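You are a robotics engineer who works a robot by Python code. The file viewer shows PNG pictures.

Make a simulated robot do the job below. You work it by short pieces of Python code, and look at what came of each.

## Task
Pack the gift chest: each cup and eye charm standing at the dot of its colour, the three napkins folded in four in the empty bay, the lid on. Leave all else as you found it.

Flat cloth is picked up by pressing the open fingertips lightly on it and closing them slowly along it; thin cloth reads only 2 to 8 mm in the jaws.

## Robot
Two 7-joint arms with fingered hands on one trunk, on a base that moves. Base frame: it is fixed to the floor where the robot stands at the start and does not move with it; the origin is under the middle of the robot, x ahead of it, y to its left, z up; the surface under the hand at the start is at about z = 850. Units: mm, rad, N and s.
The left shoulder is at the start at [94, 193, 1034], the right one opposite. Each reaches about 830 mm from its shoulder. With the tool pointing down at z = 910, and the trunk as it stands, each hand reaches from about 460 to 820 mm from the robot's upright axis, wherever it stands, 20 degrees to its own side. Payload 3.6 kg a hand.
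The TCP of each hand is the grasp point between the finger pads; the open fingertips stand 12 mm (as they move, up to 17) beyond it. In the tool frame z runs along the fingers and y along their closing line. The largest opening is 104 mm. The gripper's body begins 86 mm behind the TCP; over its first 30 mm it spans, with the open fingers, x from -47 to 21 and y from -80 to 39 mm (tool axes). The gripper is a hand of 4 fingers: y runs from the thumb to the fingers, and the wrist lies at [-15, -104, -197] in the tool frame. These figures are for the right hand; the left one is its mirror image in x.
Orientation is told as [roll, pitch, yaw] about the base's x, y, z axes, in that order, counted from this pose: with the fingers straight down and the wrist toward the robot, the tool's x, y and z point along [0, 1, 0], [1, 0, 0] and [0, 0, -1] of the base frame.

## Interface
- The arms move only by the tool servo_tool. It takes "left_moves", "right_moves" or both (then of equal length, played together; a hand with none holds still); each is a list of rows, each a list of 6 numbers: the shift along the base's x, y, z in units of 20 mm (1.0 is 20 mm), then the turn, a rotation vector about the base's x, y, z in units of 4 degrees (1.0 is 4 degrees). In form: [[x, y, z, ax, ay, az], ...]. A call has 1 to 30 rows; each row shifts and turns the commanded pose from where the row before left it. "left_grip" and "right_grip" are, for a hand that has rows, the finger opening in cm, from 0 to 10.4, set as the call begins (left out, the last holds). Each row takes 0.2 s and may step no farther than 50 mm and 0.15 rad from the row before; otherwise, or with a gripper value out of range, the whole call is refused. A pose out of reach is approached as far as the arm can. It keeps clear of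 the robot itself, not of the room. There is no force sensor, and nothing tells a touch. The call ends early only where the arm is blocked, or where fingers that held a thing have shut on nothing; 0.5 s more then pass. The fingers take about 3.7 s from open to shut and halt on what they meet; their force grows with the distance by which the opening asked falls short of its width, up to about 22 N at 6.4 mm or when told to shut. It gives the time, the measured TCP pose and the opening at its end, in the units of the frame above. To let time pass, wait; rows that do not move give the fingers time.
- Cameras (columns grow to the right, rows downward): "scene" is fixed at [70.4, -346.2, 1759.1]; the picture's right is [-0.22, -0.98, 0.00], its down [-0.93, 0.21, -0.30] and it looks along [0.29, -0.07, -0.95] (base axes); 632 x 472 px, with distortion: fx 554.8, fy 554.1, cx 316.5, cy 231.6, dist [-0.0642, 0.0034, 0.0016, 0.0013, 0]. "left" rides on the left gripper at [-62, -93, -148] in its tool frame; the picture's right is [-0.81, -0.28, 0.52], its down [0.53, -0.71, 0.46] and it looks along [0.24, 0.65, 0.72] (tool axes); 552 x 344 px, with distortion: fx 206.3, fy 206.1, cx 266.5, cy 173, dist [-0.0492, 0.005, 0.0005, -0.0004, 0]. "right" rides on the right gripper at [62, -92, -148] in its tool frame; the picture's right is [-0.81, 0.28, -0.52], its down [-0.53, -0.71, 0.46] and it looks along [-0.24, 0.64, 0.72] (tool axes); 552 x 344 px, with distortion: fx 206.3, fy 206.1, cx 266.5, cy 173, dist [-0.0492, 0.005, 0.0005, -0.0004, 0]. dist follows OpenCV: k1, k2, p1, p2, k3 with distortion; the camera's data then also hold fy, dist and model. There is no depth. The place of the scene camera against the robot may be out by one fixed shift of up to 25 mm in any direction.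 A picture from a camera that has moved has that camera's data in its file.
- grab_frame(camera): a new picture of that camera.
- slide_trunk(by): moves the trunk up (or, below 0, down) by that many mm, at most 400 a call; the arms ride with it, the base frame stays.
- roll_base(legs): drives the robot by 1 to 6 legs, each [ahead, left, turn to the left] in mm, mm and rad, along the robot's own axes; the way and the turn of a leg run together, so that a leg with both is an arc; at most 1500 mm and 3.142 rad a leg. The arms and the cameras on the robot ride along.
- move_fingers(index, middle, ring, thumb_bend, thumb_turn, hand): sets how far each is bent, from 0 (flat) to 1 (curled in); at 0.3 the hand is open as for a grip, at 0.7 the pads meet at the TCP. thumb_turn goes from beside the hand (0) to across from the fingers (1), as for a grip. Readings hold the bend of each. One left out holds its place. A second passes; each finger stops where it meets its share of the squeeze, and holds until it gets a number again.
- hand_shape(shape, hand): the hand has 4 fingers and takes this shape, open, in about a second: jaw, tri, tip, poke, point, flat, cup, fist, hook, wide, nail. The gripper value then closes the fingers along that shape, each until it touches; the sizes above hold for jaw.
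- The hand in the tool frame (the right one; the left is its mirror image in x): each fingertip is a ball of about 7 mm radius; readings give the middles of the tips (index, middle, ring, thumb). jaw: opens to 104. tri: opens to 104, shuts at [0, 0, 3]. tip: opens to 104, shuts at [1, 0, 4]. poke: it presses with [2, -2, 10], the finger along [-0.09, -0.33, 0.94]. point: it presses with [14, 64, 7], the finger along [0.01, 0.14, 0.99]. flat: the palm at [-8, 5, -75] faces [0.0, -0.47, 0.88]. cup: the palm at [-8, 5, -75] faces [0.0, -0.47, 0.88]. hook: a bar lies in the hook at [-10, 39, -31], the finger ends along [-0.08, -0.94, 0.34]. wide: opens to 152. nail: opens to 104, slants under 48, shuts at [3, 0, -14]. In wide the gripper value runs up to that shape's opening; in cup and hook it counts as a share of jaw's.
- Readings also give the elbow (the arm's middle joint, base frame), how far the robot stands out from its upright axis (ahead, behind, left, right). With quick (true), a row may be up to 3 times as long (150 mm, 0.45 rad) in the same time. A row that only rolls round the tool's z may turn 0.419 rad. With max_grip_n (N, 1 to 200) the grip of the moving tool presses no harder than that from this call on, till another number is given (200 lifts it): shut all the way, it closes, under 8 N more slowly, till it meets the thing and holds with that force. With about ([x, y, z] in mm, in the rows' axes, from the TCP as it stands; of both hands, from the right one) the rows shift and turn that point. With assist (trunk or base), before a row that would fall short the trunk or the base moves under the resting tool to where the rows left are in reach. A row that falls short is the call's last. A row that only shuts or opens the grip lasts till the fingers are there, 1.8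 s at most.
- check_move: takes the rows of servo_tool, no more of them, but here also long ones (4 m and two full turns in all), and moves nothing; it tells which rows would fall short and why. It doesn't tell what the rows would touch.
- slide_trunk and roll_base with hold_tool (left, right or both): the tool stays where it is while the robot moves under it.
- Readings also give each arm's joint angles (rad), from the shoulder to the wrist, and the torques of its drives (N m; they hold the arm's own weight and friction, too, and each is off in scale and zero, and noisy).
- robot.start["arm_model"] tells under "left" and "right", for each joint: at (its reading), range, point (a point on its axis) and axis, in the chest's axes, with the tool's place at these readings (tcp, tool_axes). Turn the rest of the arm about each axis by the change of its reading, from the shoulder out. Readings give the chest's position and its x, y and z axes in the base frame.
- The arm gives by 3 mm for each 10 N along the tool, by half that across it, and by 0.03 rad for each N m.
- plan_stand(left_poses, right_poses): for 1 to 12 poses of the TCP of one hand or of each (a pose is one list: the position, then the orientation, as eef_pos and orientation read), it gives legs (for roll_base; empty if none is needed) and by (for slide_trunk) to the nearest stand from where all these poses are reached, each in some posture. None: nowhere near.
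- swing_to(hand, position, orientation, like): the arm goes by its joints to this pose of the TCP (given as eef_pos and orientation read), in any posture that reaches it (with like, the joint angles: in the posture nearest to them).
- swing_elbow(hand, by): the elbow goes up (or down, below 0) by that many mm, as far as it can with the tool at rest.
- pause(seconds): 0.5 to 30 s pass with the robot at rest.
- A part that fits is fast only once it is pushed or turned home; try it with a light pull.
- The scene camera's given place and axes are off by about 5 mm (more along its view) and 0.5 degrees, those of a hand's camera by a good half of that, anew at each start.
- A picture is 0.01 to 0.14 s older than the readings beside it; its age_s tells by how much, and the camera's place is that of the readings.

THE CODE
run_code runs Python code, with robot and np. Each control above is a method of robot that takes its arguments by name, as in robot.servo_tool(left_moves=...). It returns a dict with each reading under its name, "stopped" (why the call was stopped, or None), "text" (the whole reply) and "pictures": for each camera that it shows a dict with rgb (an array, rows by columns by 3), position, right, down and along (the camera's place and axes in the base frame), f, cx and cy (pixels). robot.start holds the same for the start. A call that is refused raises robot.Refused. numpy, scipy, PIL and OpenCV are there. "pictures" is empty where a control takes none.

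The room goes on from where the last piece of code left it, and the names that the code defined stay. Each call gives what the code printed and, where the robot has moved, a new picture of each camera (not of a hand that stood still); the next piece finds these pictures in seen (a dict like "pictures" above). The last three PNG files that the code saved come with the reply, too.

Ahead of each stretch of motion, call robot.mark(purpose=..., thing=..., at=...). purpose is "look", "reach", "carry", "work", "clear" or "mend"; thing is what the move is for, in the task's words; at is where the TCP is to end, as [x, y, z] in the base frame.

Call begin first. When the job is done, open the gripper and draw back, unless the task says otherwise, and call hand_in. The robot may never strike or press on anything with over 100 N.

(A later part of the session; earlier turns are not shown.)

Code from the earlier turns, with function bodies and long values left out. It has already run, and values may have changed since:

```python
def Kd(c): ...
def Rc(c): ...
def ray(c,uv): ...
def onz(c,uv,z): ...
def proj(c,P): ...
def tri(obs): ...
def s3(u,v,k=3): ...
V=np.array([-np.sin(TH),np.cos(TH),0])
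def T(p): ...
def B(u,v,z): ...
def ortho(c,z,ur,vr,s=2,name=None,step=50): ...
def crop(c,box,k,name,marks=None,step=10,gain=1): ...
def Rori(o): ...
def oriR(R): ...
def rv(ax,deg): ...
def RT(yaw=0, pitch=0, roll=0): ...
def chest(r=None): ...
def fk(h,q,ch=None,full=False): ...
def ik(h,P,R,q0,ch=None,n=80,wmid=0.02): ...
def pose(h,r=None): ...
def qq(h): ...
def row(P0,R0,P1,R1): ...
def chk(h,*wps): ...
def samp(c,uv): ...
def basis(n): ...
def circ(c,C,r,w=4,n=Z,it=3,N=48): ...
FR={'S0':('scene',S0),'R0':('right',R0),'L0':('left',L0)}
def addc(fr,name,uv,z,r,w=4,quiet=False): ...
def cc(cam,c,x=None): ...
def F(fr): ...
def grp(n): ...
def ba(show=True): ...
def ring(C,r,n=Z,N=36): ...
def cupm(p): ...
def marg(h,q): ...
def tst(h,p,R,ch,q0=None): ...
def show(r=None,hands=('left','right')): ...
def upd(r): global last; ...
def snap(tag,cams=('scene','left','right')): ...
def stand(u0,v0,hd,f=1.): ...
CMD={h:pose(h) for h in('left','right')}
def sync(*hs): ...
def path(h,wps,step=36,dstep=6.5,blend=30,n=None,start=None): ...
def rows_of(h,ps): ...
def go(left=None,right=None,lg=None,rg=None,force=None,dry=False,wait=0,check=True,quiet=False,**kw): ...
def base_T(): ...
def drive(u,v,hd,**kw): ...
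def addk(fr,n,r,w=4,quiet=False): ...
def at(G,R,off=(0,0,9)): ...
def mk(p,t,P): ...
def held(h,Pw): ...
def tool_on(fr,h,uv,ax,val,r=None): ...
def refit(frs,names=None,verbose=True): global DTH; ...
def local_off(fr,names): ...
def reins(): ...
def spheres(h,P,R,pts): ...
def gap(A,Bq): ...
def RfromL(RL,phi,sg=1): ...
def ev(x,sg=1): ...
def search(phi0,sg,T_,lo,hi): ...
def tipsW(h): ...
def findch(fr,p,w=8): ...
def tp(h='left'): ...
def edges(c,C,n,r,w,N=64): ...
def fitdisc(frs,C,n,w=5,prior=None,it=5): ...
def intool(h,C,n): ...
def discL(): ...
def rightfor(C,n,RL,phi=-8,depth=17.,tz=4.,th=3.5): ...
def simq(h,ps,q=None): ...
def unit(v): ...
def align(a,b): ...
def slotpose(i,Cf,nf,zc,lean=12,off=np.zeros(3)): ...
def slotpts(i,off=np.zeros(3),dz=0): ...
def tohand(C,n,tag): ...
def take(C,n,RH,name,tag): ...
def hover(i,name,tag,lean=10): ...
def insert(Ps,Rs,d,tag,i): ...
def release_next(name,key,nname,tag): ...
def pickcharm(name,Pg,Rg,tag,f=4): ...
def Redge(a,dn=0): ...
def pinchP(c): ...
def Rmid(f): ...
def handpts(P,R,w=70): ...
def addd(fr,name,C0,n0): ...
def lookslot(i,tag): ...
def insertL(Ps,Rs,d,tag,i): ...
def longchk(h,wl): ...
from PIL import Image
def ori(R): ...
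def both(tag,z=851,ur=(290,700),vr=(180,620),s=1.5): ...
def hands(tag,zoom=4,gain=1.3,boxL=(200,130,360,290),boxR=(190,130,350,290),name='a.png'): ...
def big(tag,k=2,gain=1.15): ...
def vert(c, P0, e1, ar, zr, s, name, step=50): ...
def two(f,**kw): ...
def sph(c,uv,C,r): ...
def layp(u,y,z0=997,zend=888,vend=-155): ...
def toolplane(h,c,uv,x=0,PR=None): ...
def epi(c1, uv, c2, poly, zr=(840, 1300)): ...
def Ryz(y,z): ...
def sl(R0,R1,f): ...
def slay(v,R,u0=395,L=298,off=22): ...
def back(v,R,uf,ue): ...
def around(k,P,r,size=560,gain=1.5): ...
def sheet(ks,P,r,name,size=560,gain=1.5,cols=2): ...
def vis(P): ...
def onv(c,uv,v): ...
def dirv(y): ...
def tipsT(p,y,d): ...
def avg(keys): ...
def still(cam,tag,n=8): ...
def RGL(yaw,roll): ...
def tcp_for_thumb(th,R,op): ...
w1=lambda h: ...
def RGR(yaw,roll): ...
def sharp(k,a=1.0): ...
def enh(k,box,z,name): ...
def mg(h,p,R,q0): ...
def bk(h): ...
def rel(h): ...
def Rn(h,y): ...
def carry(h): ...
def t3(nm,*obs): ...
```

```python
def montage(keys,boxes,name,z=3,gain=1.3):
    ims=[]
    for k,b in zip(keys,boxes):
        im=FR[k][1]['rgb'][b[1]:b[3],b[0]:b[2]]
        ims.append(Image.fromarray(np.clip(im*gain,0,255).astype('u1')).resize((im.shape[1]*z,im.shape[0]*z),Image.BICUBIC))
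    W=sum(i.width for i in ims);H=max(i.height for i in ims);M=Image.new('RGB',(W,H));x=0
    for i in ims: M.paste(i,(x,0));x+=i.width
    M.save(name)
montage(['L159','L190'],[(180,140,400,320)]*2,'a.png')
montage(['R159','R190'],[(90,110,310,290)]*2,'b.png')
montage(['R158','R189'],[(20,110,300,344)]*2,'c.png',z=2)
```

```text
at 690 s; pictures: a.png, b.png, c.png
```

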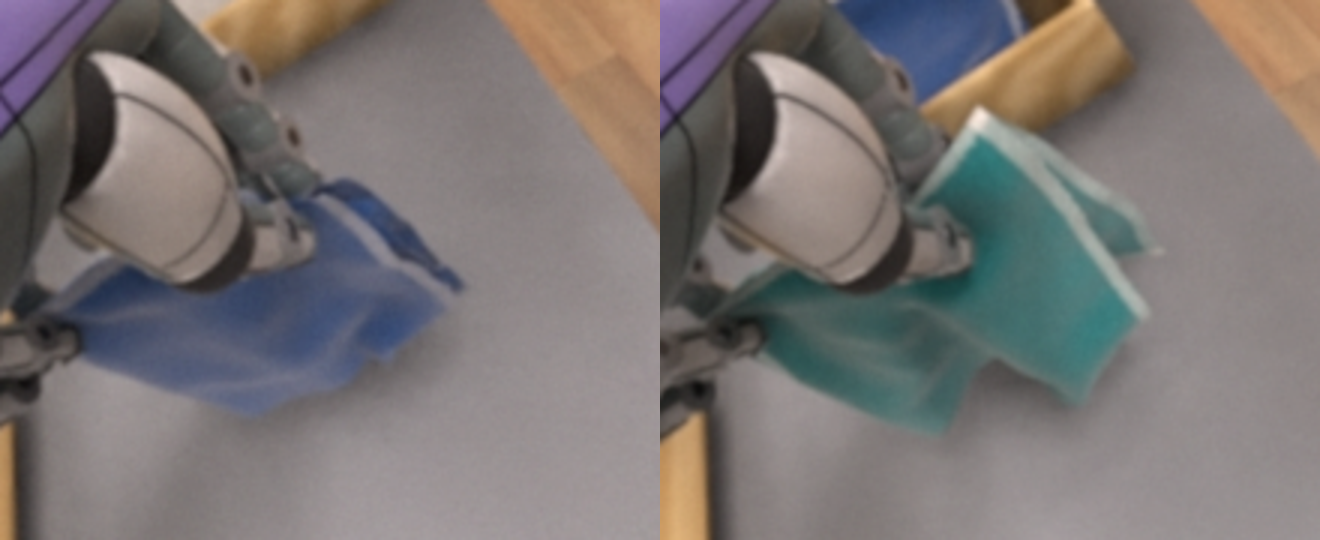

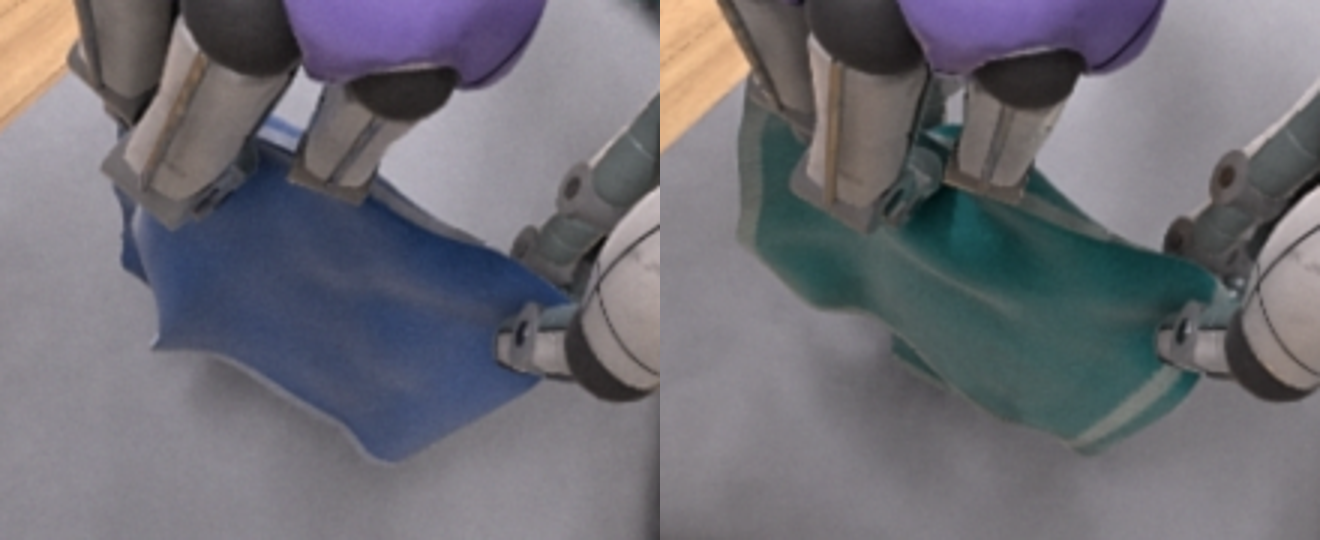

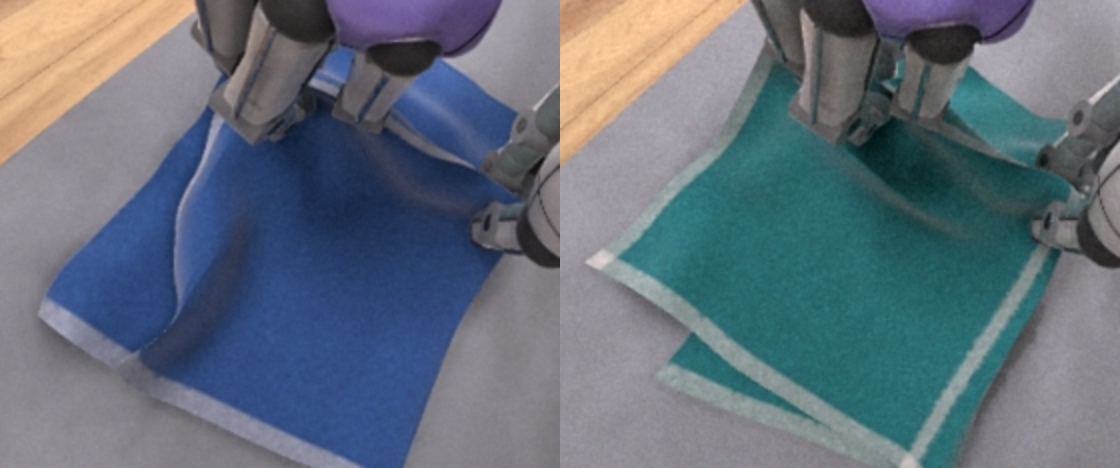

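```python
PL0,RL0=CMD['left'];PR0,RR0=CMD['right']
def tilt(th,Pf):
    Q=rv(V,-th)
    return {'left':(Pf+Q@(PL0-PR0),Q@RL0),'right':(Pf,Q@RR0)}
for th,Pf in ((55,B(560,120,1080)),(55,B(590,130,1080)),(45,B(560,120,1080))):
    W={h:[tilt(th*f,PR0+(Pf-PR0)*min(1,f*1.3))[h] for f in (.25,.5,.75,1)] for h in ('left','right')}
    print(th,T(Pf));go(left=W['left'],right=W['right'],dry=True,blend=10)
    for h in W:
        s=simq(h,path(h,W[h],blend=10));print(h,s[len(s)//2],s[-1])
```

```text
55 [ 560.  120. 1080.]
10 rows: every row is in reach
left fingertips at the last pose, as now bent (base frame): [[510.0, -93.0, 993.0], [519.0, -95.0, 1005.0], [475.0, -69.0, 1058.0], [520.0, -80.0, 999.0]]
right fingertips at the last pose, as now bent (base frame): [[561.0, -109.0, 1069.0], [572.0, -114.0, 1085.0], [526.0, -103.0, 1140.0], [560.0, -123.0, 1078.0]]
left ([1.46, 0.6, -1.05, 2.05, 0.91, -1.09, -0.48], np.float64(0.0), [251.0, 475.0, 1083.0]) ([1.3, 0.62, -1.08, 2.07, 0.46, -0.86, -0.52], np.float64(0.0), [224.0, 480.0, 1047.0])
right ([1.93, 0.6, -1.37, 1.64, 1.43, -0.9, -0.65], np.float64(0.0), [289.0, -219.0, 1196.0]) ([1.81, 0.67, -1.33, 1.86, 0.92, -0.77, -0.49], np.float64(0.0), [275.0, -237.0, 1167.0])
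55 [ 590.  130. 1080.]
10 rows: every row is in reach
left fingertips at the last pose, as now bent (base frame): [[541.0, -96.0, 993.0], [550.0, -98.0, 1005.0], [506.0, -72.0, 1058.0], [551.0, -83.0, 999.0]]
right fingertips at the last pose, as now bent (base frame): [[592.0, -111.0, 1069.0], [603.0, -117.0, 1085.0], [558.0, -105.0, 1140.0], [592.0, -125.0, 1078.0]]
left ([1.47, 0.59, -1.03, 1.96, 0.96, -1.06, -0.56], np.float64(0.0), [253.0, 473.0, 1085.0]) ([1.31, 0.61, -1.05, 1.96, 0.55, -0.8, -0.62], np.float64(0.0), [228.0, 478.0, 1051.0])
right ([1.92, 0.53, -1.36, 1.51, 1.47, -0.9, -0.74], np.float64(0.0), [299.0, -199.0, 1195.0]) ([1.82, 0.59, -1.33, 1.71, 0.98, -0.74, -0.58], np.float64(0.0), [287.0, -217.0, 1168.0])
45 [ 560.  120. 1080.]
9 rows: every row is in reach
left fingertips at the last pose, as now bent (base frame): [[497.0, -87.0, 1004.0], [507.0, -90.0, 1014.0], [472.0, -68.0, 1075.0], [507.0, -75.0, 1009.0]]
right fingertips at the last pose, as now bent (base frame): [[559.0, -108.0, 1070.0], [572.0, -114.0, 1084.0], [536.0, -107.0, 1145.0], [560.0, -123.0, 1077.0]]
left ([1.51, 0.58, -1.02, 1.99, 1.08, -1.18, -0.47], np.float64(0.0), [261.0, 468.0, 1095.0]) ([1.4, 0.62, -1.07, 2.07, 0.7, -0.98, -0.5], np.float64(0.0), [240.0, 479.0, 1070.0])
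right ([1.94, 0.55, -1.37, 1.52, 1.6, -0.99, -0.72], np.float64(0.0), [296.0, -206.0, 1201.0]) ([1.87, 0.63, -1.33, 1.75, 1.2, -0.84, -0.59], np.float64(0.0), [284.0, -226.0, 1184.0])
at 690 s; pictures: scene
```

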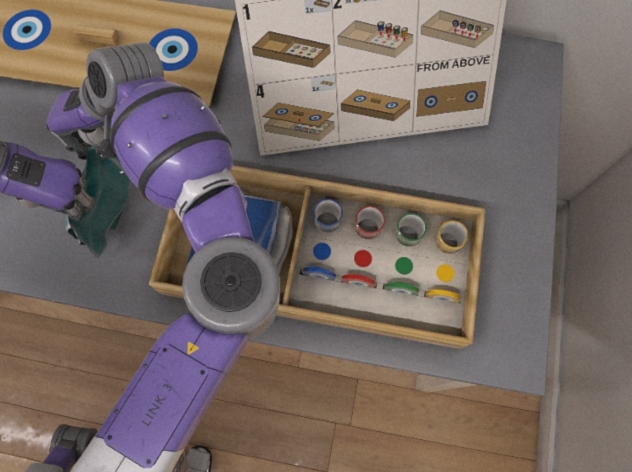

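```python
PF=B(550,118,1078);THT=55
W={h:[tilt(THT*f,PR0+(PF-PR0)*min(1,f*1.3))[h] for f in (.25,.5,.75,1)] for h in ('left','right')}
mk('mend','teal napkin',W['left'][-1][0])
go(left=W['left'],right=W['right'],blend=10,dstep=5.5)
show();snap('191');still('left','191',5);still('right','191',5);still('scene','191',5)
montage(['L190','L191'],[(180,140,400,344)]*2,'a.png')
montage(['R190','R191'],[(90,110,310,320)]*2,'b.png')
```

```text
left T [495.2 118.1 999.4] err [1.4 0.1 1.7] [ 0.1  0.1 -0.1] w 0.0 t 693.2
right T [ 550.4  117.9 1078.2] err [ 0.4 -0.1  0.2] [ 0.1 -0.1 -0.1] w 0.0 t 693.2
t 693.2 stopped None
left T [495.2 118.1 999.4] rpyT [ 57.8  -1.6 -88.9] w 0.0 tri q [1.255, 0.611, -1.04, 2.101, 0.449, -0.897, -0.539] elbT [ 219.4  477.4 1037. ]
   bend [0.71, 0.71, 1.0, 0.7, 1.0] tips [[-6.5, 3.0, 4.4], [8.1, 2.0, 4.9], [25.7, -4.1, -66.2], [0.3, -11.7, 4.3]]
right T [ 550.4  117.9 1078.2] rpyT [-52.1  -1.8  88.7] w 0.0 tri q [2.012, 0.707, -1.592, 1.908, 0.878, -0.648, -0.288] elbT [ 272.1 -246.2 1212. ]
   bend [0.7, 0.71, 1.0, 0.69, 1.0] tips [[9.5, 2.8, 4.2], [-9.7, 3.1, 3.9], [-24.9, -4.3, -66.1], [-0.1, -10.5, 3.0]]
at 695 s; pictures: scene, right, left, a.png, b.png
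```

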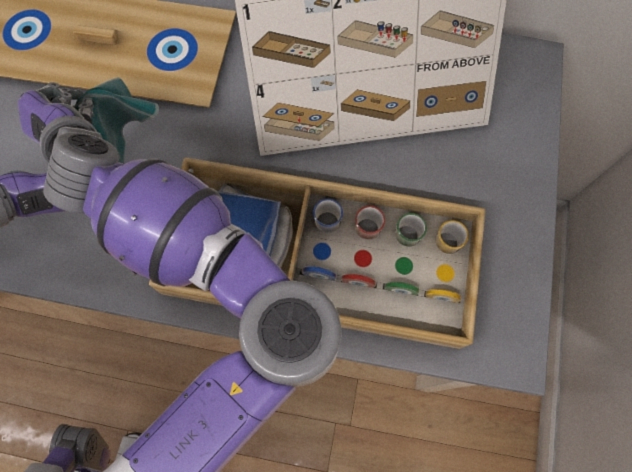

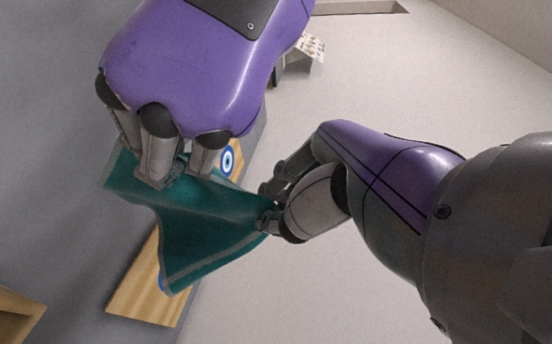

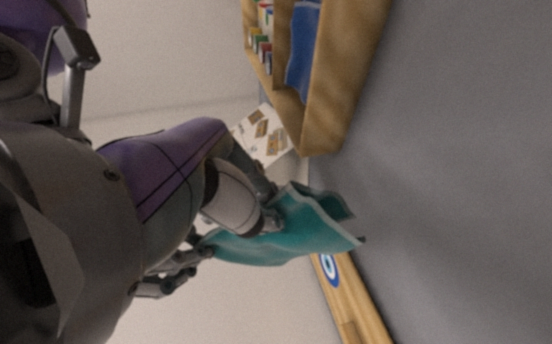

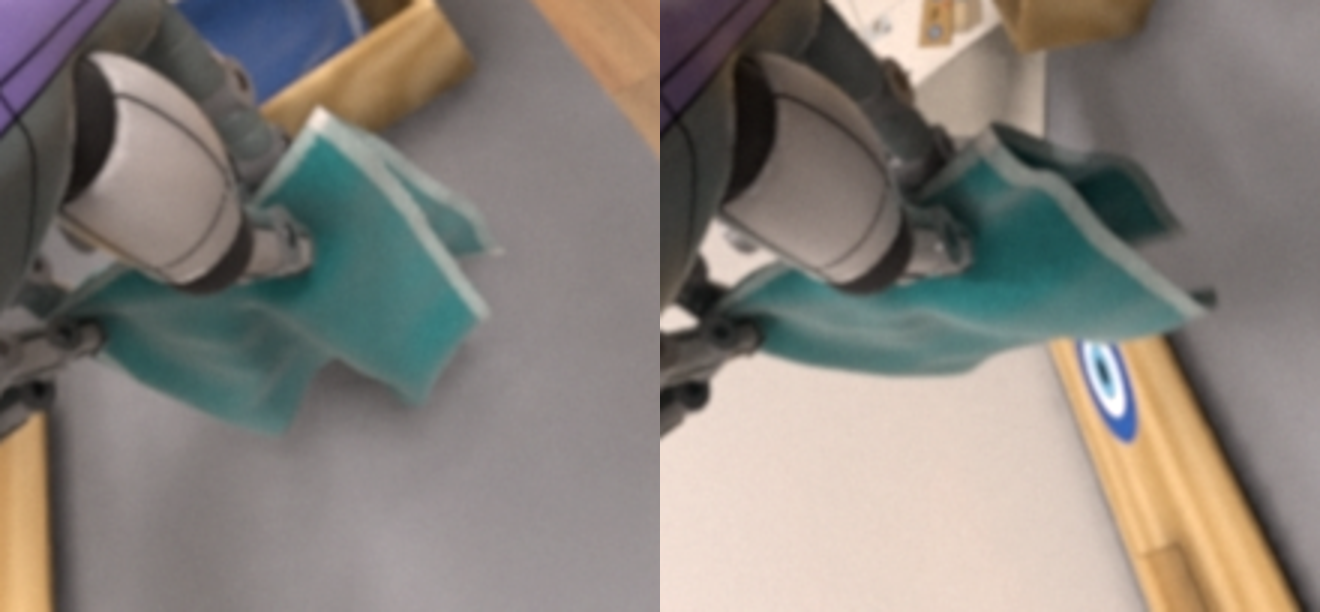

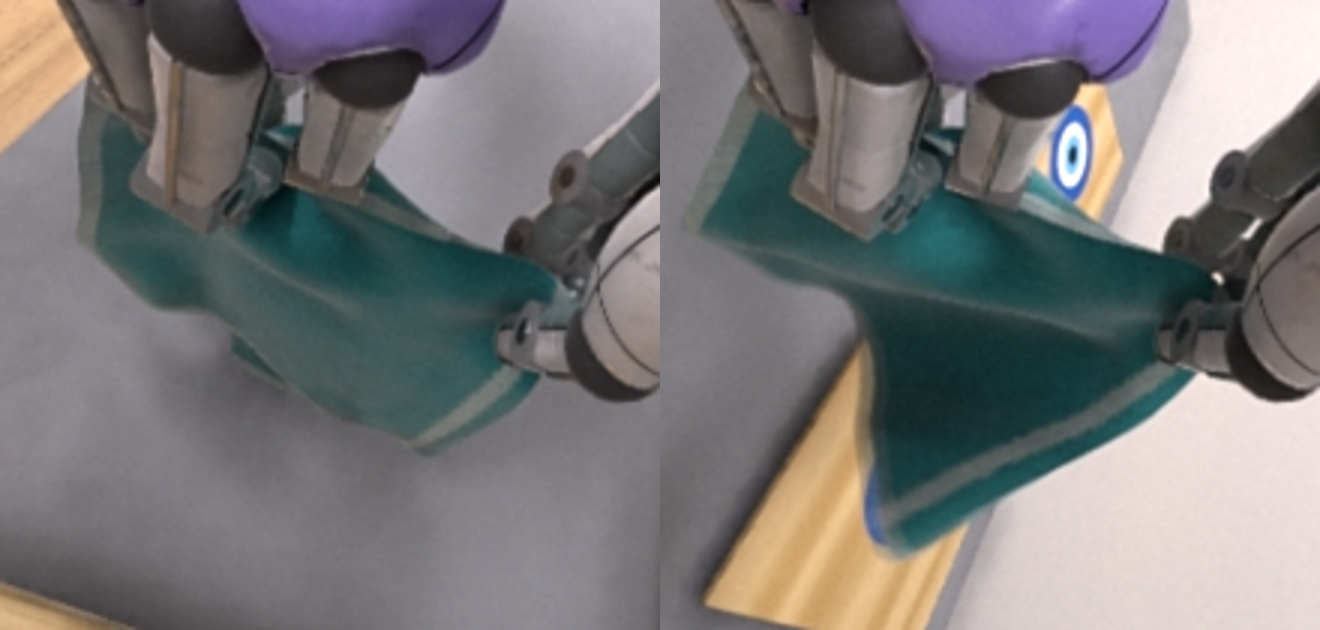

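```python
crop(FR['L191'][1],(250,165,380,275),8,'a.png',gain=1.7)
crop(FR['R191'][1],(90,120,220,305),6,'b.png',gain=1.9)
crop(FR['S191'][1],(60,60,180,180),8,'c.png',gain=1.6)
```

```text
at 695 s; pictures: a.png, b.png, c.png
```

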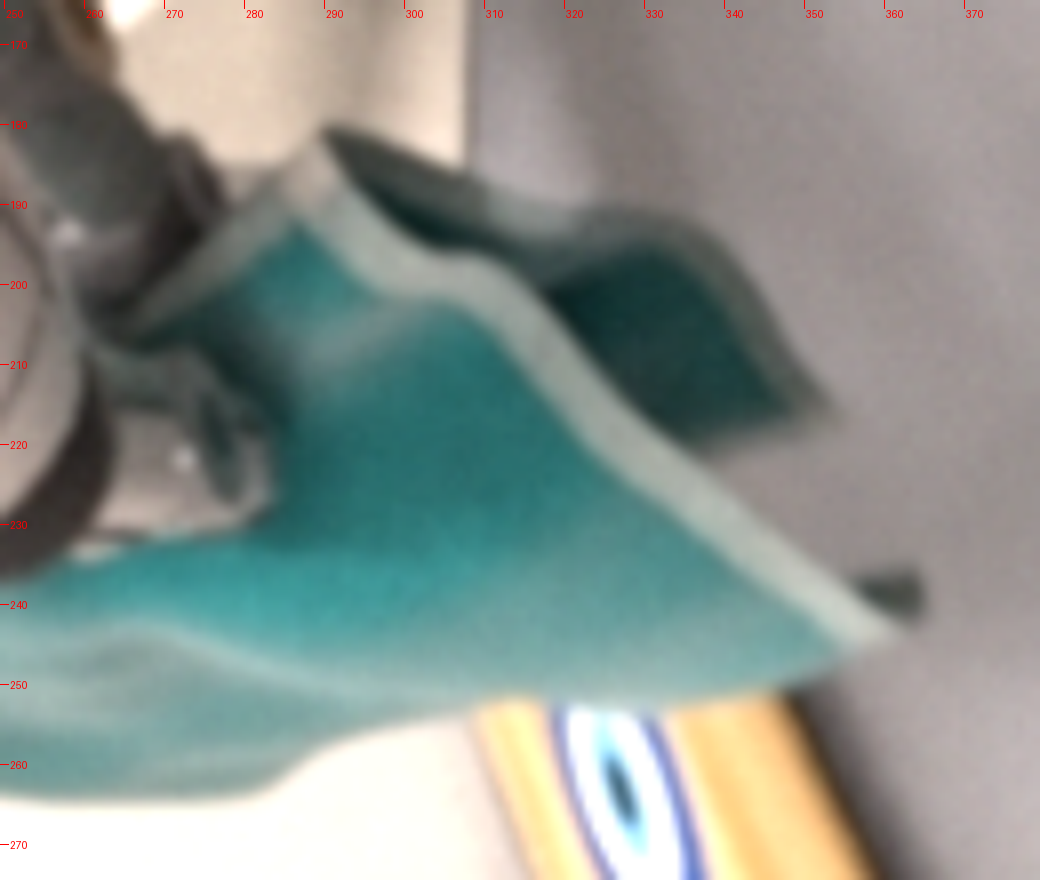

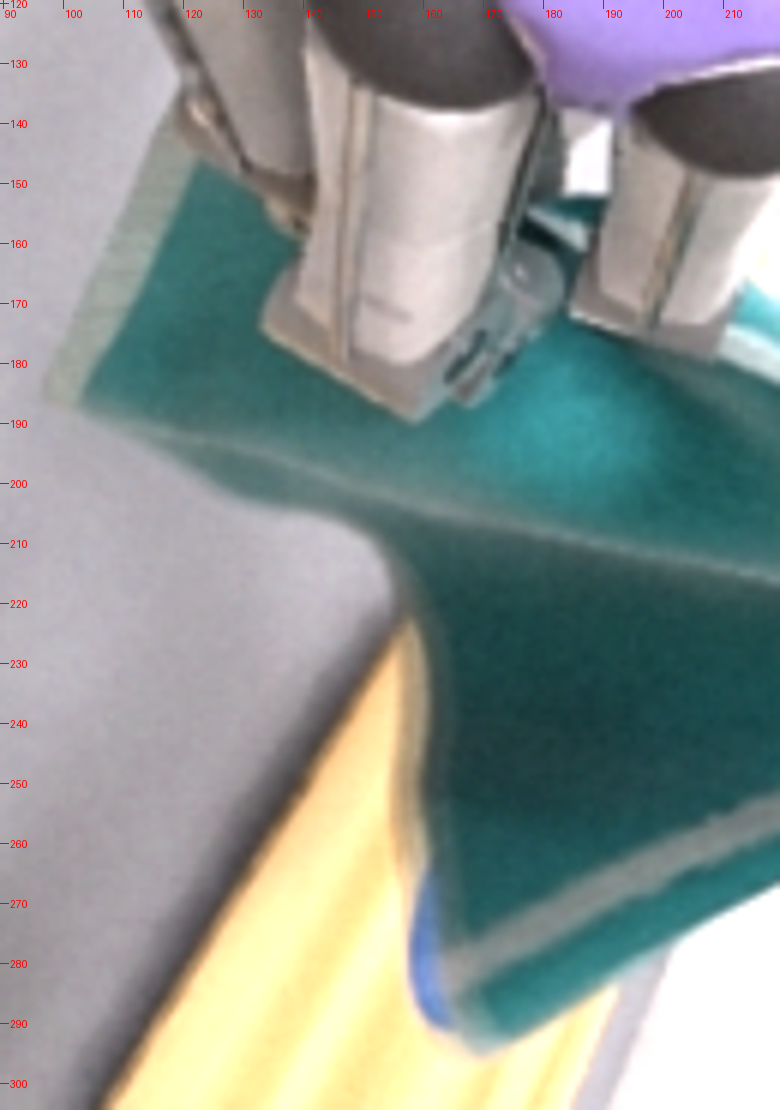

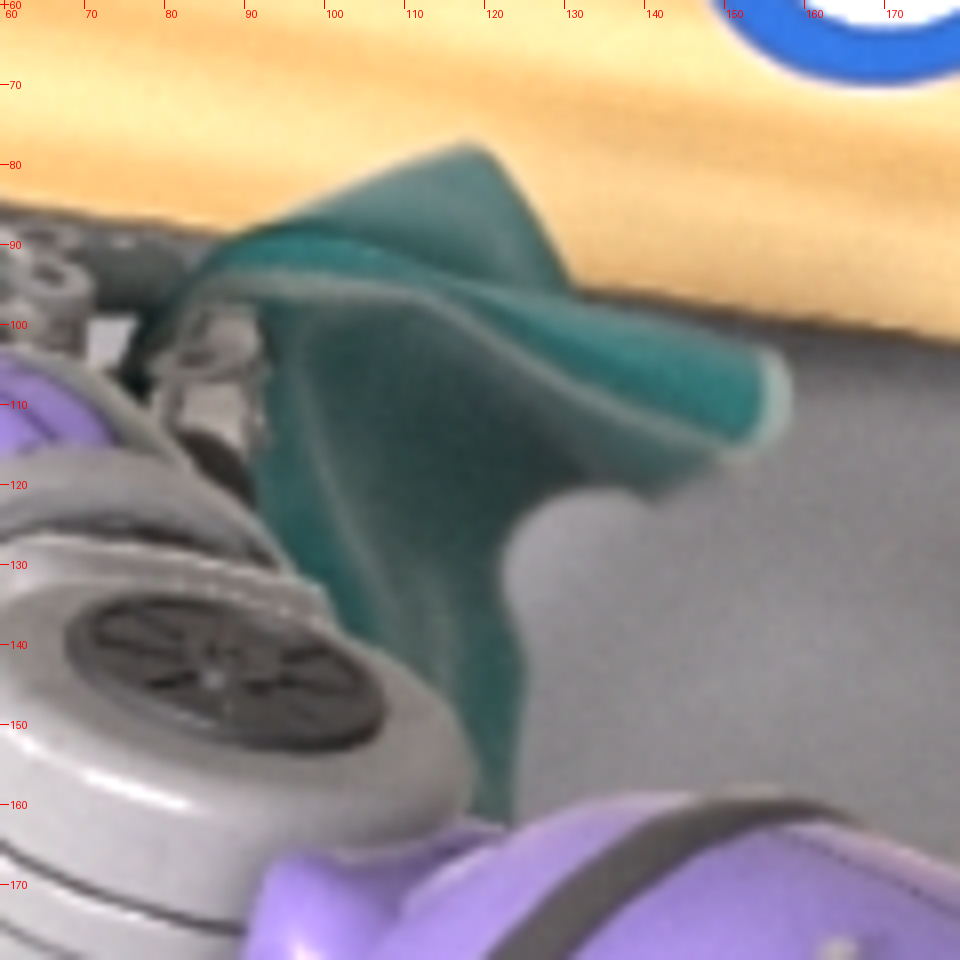

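```python
Pl,Rl_=tilt(65,PF)['left']
mk('mend','teal napkin',Pl)
go(left=[(Pl,Rl_,5)],lg=26,wait=3)
show();snap('192');still('left','192',5);still('right','192',5);still('scene','192',5)
montage(['L191','L192'],[(180,140,400,344)]*2,'a.png',gain=1.6)
montage(['R191','R192'],[(70,110,310,320)]*2,'b.png',gain=1.6)
```

```text
left T [509.7 118.1 990. ] err [1.1 0.1 0.8] [0.  0.3 0. ] w 24.4 t 696.5
t 696.5 stopped None
left T [509.7 118.1 990. ] rpyT [ 67.7  -1.9 -89.1] w 24.4 tri q [1.145, 0.599, -1.033, 2.061, 0.206, -0.744, -0.555] elbT [ 200.4  473.5 1014. ]
   bend [0.6, 0.6, 0.95, 0.61, 1.0] tips [[-8.9, 20.4, 3.8], [8.4, 19.5, 3.8], [24.2, -6.7, -55.6], [1.0, -22.0, 2.8]]
right T [ 550.6  117.6 1078.2] rpyT [-52.   -1.8  88.7] w 0.0 tri q [2.012, 0.707, -1.59, 1.906, 0.88, -0.648, -0.288] elbT [ 272.1 -246.2 1212. ]
   bend [0.7, 0.71, 1.0, 0.69, 1.0] tips [[9.5, 2.8, 4.2], [-9.7, 3.1, 3.9], [-24.9, -4.3, -66.1], [-0.1, -10.5, 3.0]]
at 697 s; pictures: scene, left, a.png, b.png
```

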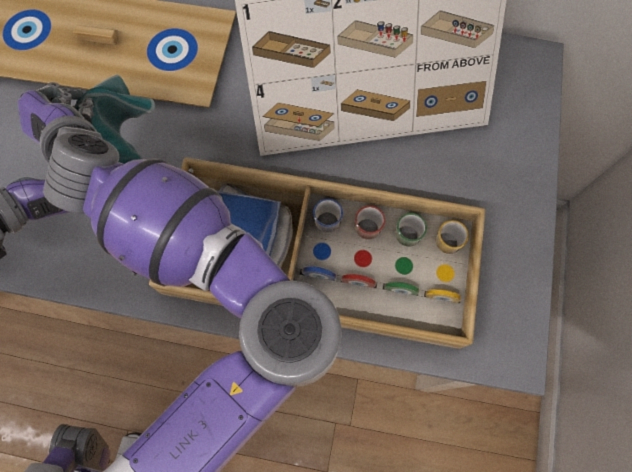

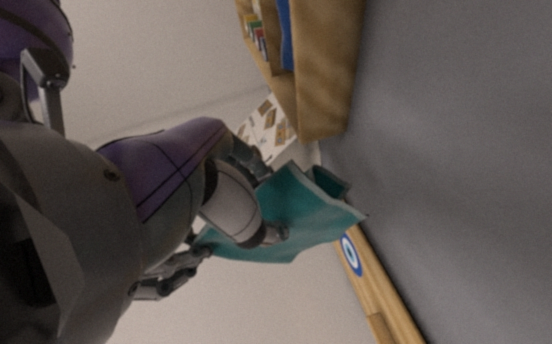

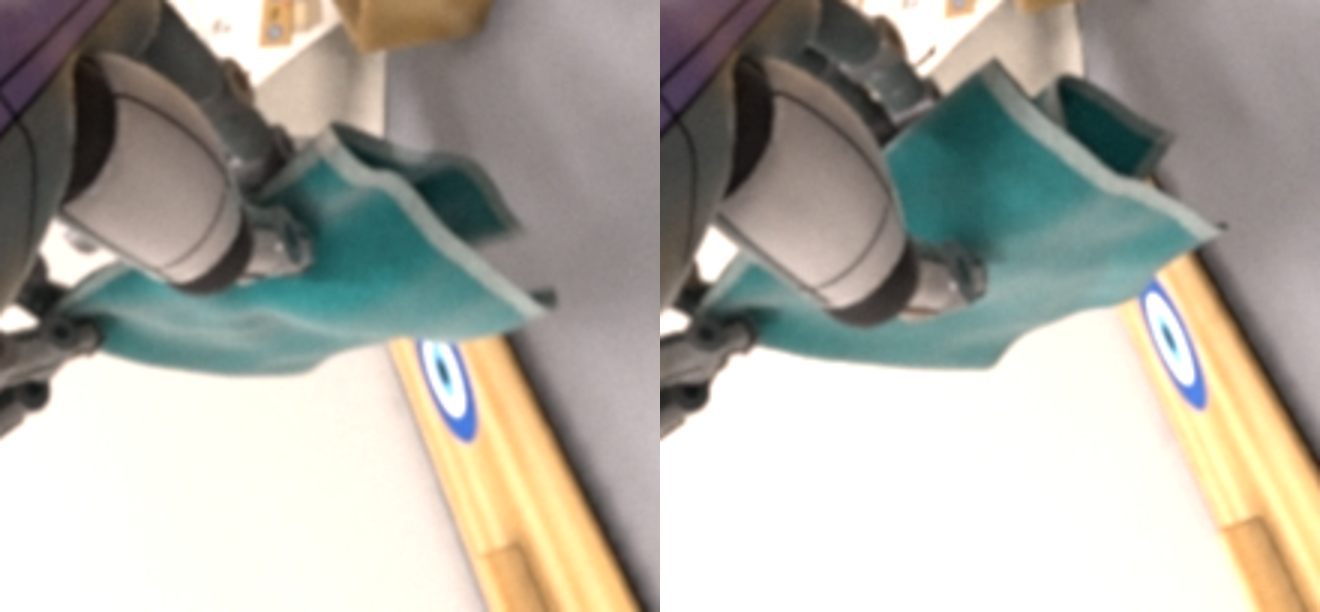

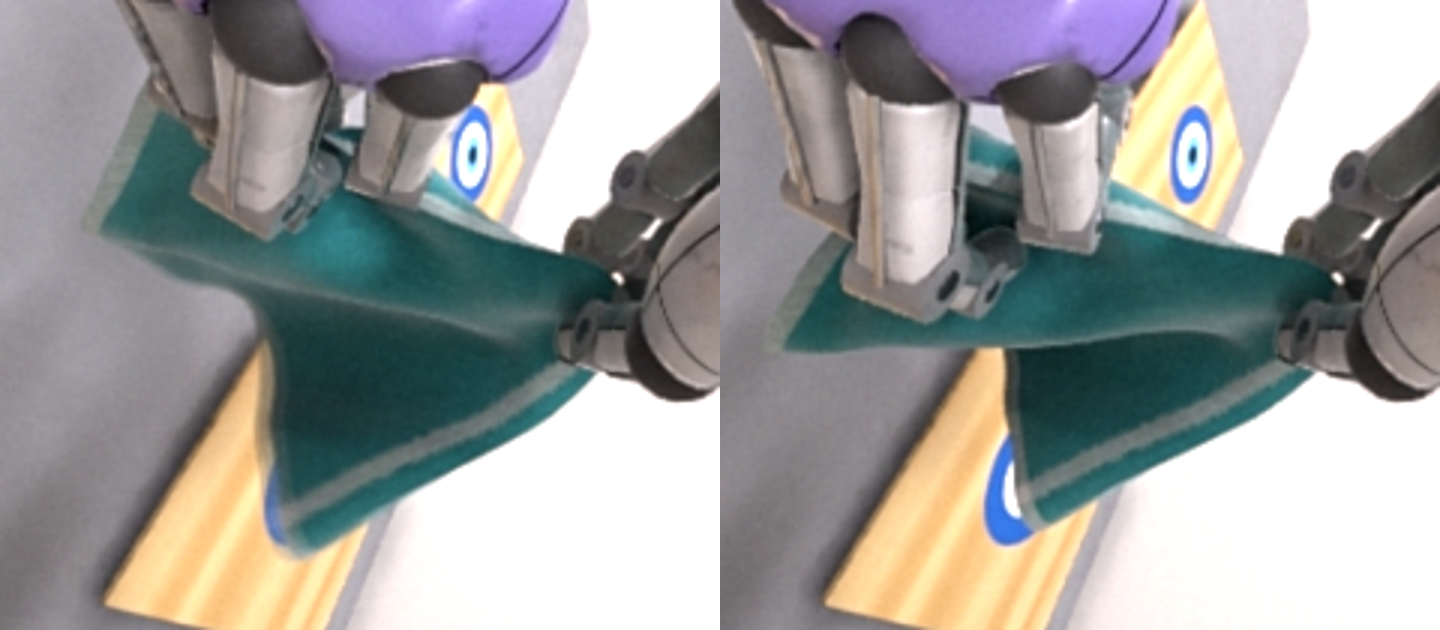

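```python
crop(FR['L192'][1],(230,145,380,275),7,'a.png',gain=1.8)
crop(FR['R192'][1],(75,120,290,305),5,'b.png',gain=2.0)
crop(FR['S192'][1],(60,60,180,180),8,'c.png',gain=1.6)
Pl,Rl=pose('left')
def intool(nm,*obs):
    r=tri([(F(k),uv) for k,uv in obs]);print(nm,T(r[0]).round(0),'tool',(Rl.T@(r[0]-Pl)).round(0),r[1])
intool('outer right corner',('L192',(350.5,186)),('R192',(84,226)))
```

```text
outer right corner [577.  78. 880.] tool [-78.  37. 104.] [4.7, 7.0]
at 697 s; pictures: a.png, b.png, c.png
```

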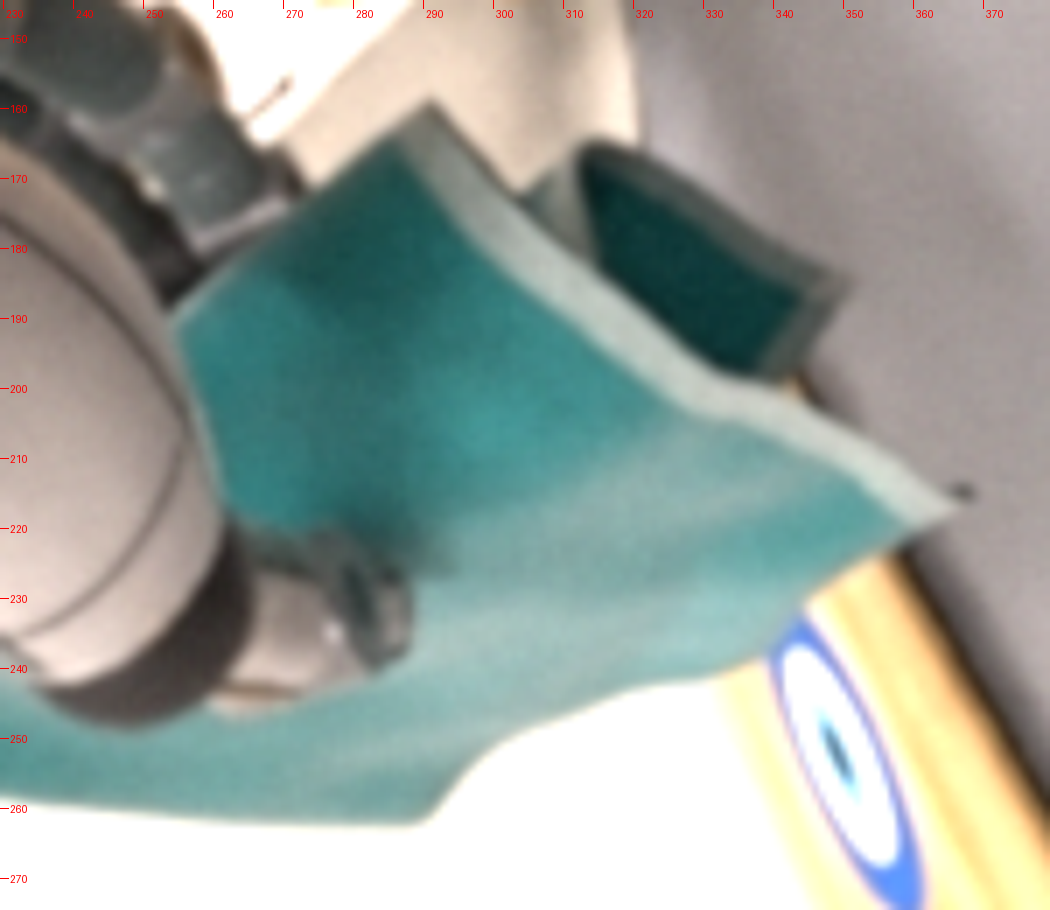

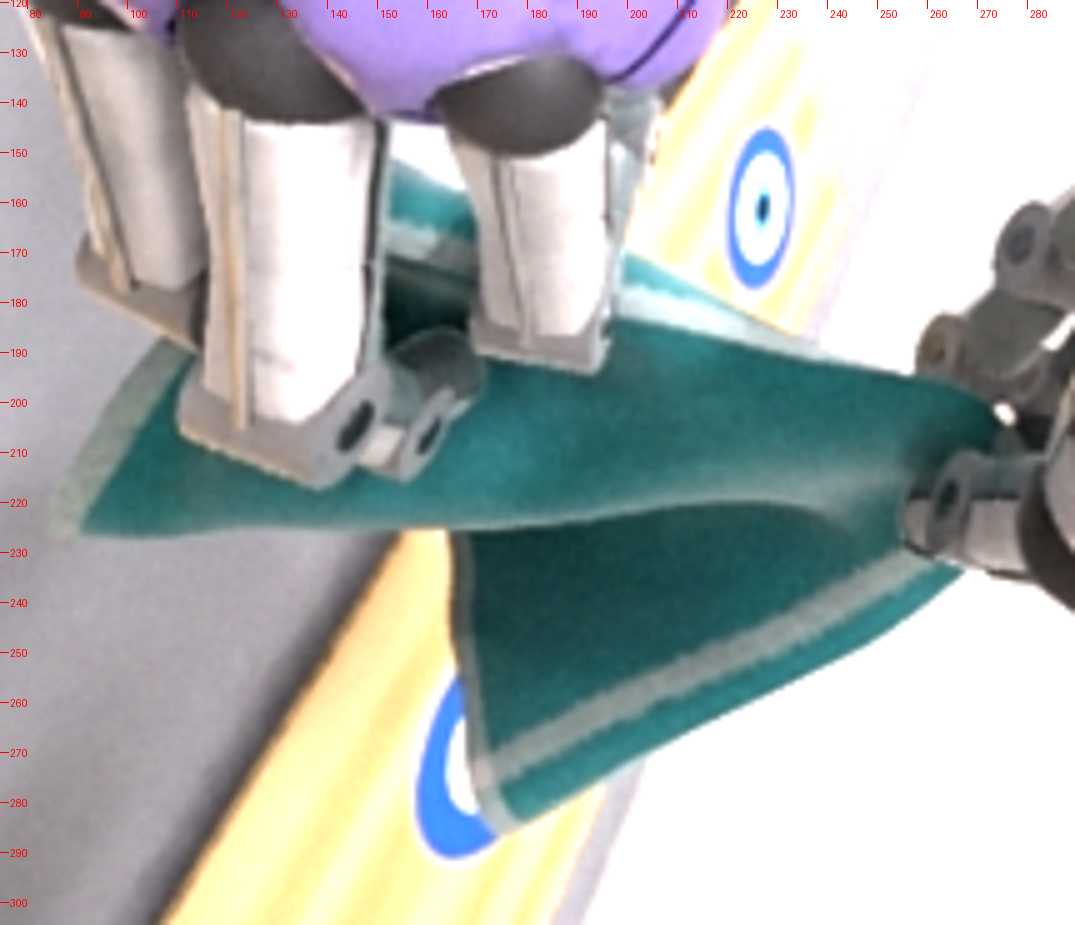

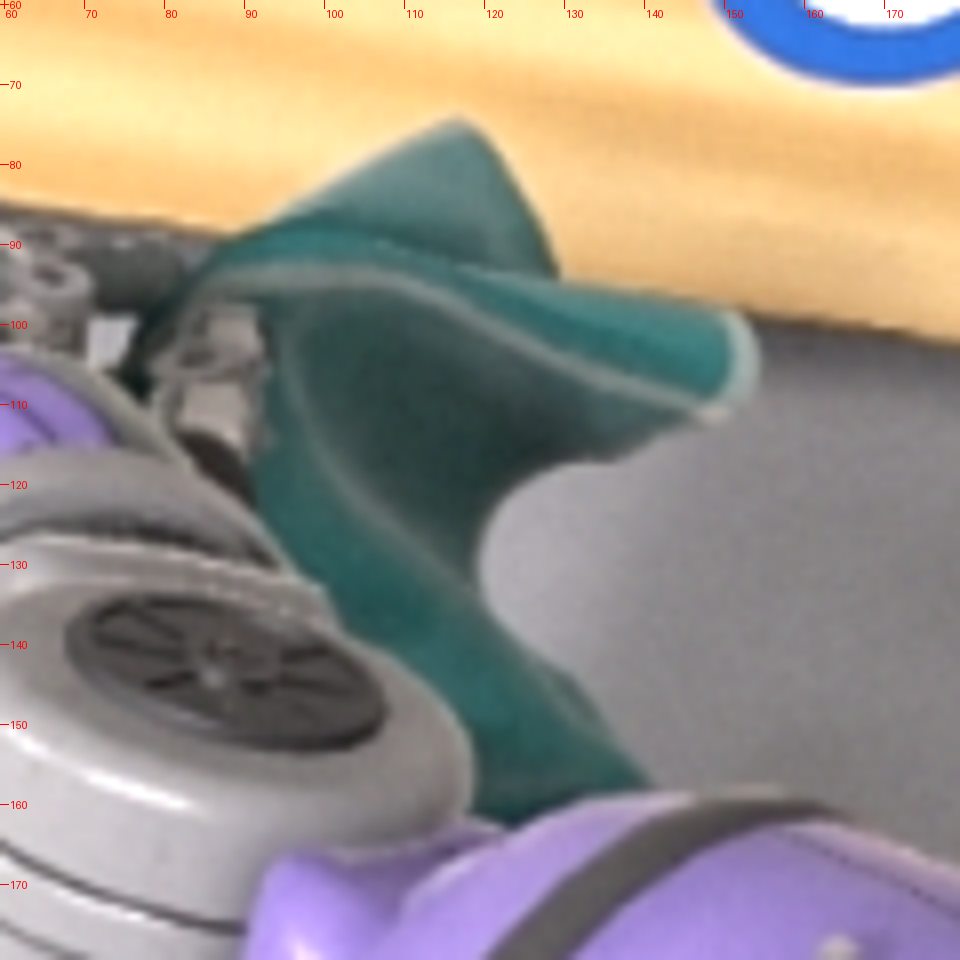

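```python
go(left=[],lg=0,force=18,wait=5)
show();snap('193');still('left','193',5);still('right','193',5);still('scene','193',5)
crop(FR['L193'][1],(230,145,380,275),7,'a.png',gain=1.8)
crop(FR['R193'][1],(75,120,290,305),5,'b.png',gain=2.0)
```

```text
left T [509.7 118.1 990. ] err [1.1 0.1 0.8] [0.  0.3 0. ] w 0.0 t 699.8
t 699.8 stopped None
left T [509.7 118.1 990. ] rpyT [ 67.7  -1.9 -89.1] w 0.0 tri q [1.147, 0.599, -1.033, 2.061, 0.206, -0.744, -0.555] elbT [ 200.4  473.5 1014. ]
   bend [0.68, 0.7, 1.0, 0.7, 1.0] tips [[-7.9, 3.5, 5.4], [11.3, 5.6, 4.6], [24.6, -3.9, -66.1], [1.3, -9.5, 4.7]]
right T [ 550.6  117.6 1078.2] rpyT [-52.   -1.8  88.7] w 0.0 tri q [2.012, 0.707, -1.59, 1.906, 0.88, -0.648, -0.288] elbT [ 272.1 -246.2 1212. ]
   bend [0.7, 0.71, 1.0, 0.69, 1.0] tips [[9.5, 2.8, 4.2], [-9.7, 3.1, 3.9], [-24.9, -4.3, -66.1], [-0.1, -10.5, 3.0]]
at 700 s; pictures: scene, left, a.png, b.png
```

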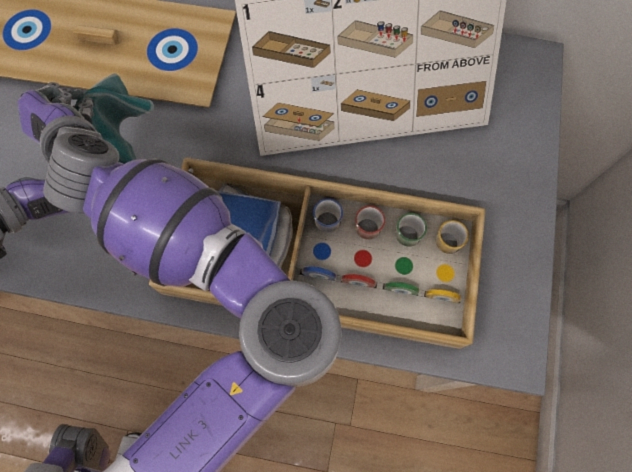

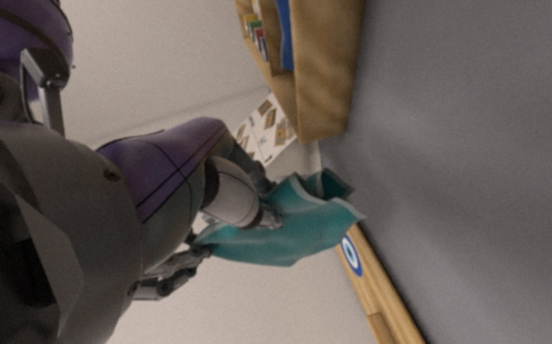

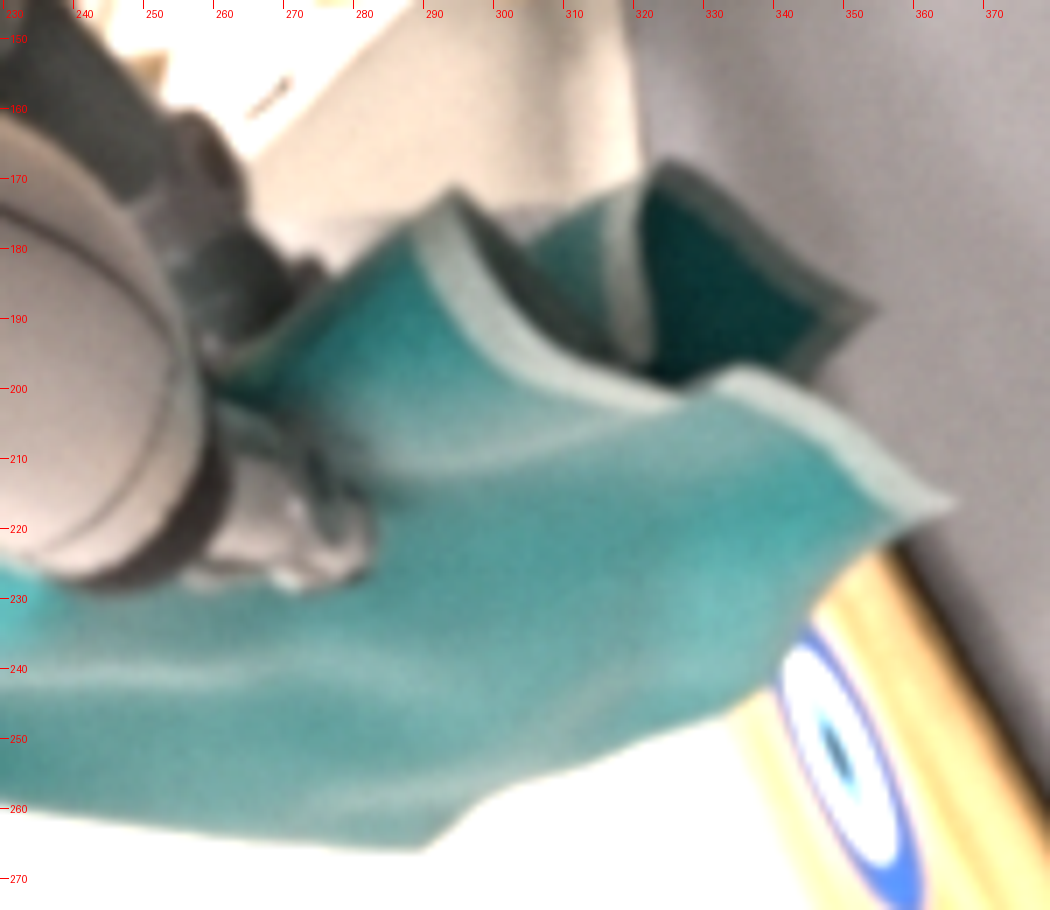

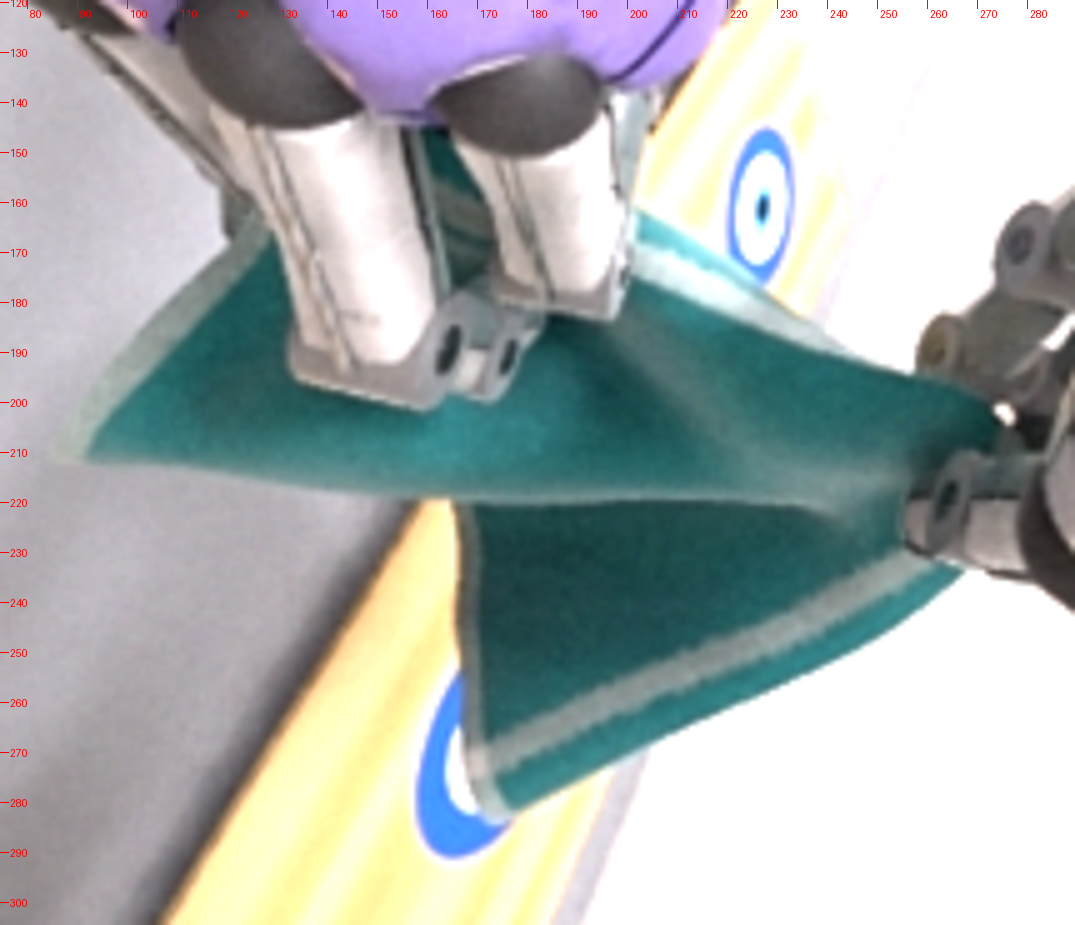

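```python
PE=B(516,108,1012)
W={'right':[tilt(THT*(1-f),PF+(PE-PF)*max(0,(f-.2)/.8))['right'] for f in (.25,.5,.75,1)],
   'left':[tilt(65+(4-65)*f,PF+(PE-PF)*max(0,(f-.2)/.8))['left'] for f in (.25,.5,.75,1)]}
mk('mend','teal napkin',W['left'][-1][0])
go(left=W['left'],right=W['right'],blend=10,dstep=5.5)
show();snap('194');still('left','194',5);still('right','194',5);still('scene','194',5)
montage(['L190','L194'],[(180,140,400,320)]*2,'a.png',gain=1.4)
montage(['R190','R194'],[(80,110,310,290)]*2,'b.png',gain=1.4)
montage(['S190','S194'],[(50,125,160,270)]*2,'c.png',z=6,gain=1.7)
```

```text
left T [ 420.2  108.3 1006.4] err [1.9 0.3 1.2] [0.1 0.1 0.1] w 0.0 t 703.1
right T [ 516.5  107.9 1011.8] err [ 0.5 -0.1 -0.2] [-0.  -0.1  0.2] w 0.0 t 703.1
t 703.1 stopped None
left T [ 420.2  108.3 1006.4] rpyT [  6.9  -0.1 -87.9] w 0.0 tri q [1.508, 0.478, -0.96, 1.841, 1.365, -1.372, -0.415] elbT [ 272.1  441.4 1090. ]
   bend [0.69, 0.7, 1.0, 0.7, 1.0] tips [[-7.9, 3.5, 5.4], [11.3, 5.6, 4.6], [24.6, -3.9, -66.1], [1.3, -9.5, 4.7]]
right T [ 516.5  107.9 1011.8] rpyT [ 2.9  0.  88.2] w 0.0 tri q [1.972, 0.447, -1.532, 1.197, 2.053, -1.178, -0.864] elbT [ 309.7 -174.3 1204. ]
   bend [0.7, 0.71, 1.0, 0.69, 1.0] tips [[9.5, 2.8, 4.2], [-9.7, 3.1, 3.9], [-24.9, -4.3, -66.1], [-0.1, -10.5, 3.0]]
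at 704 s; pictures: scene, right, left, a.png, b.png, c.png
```

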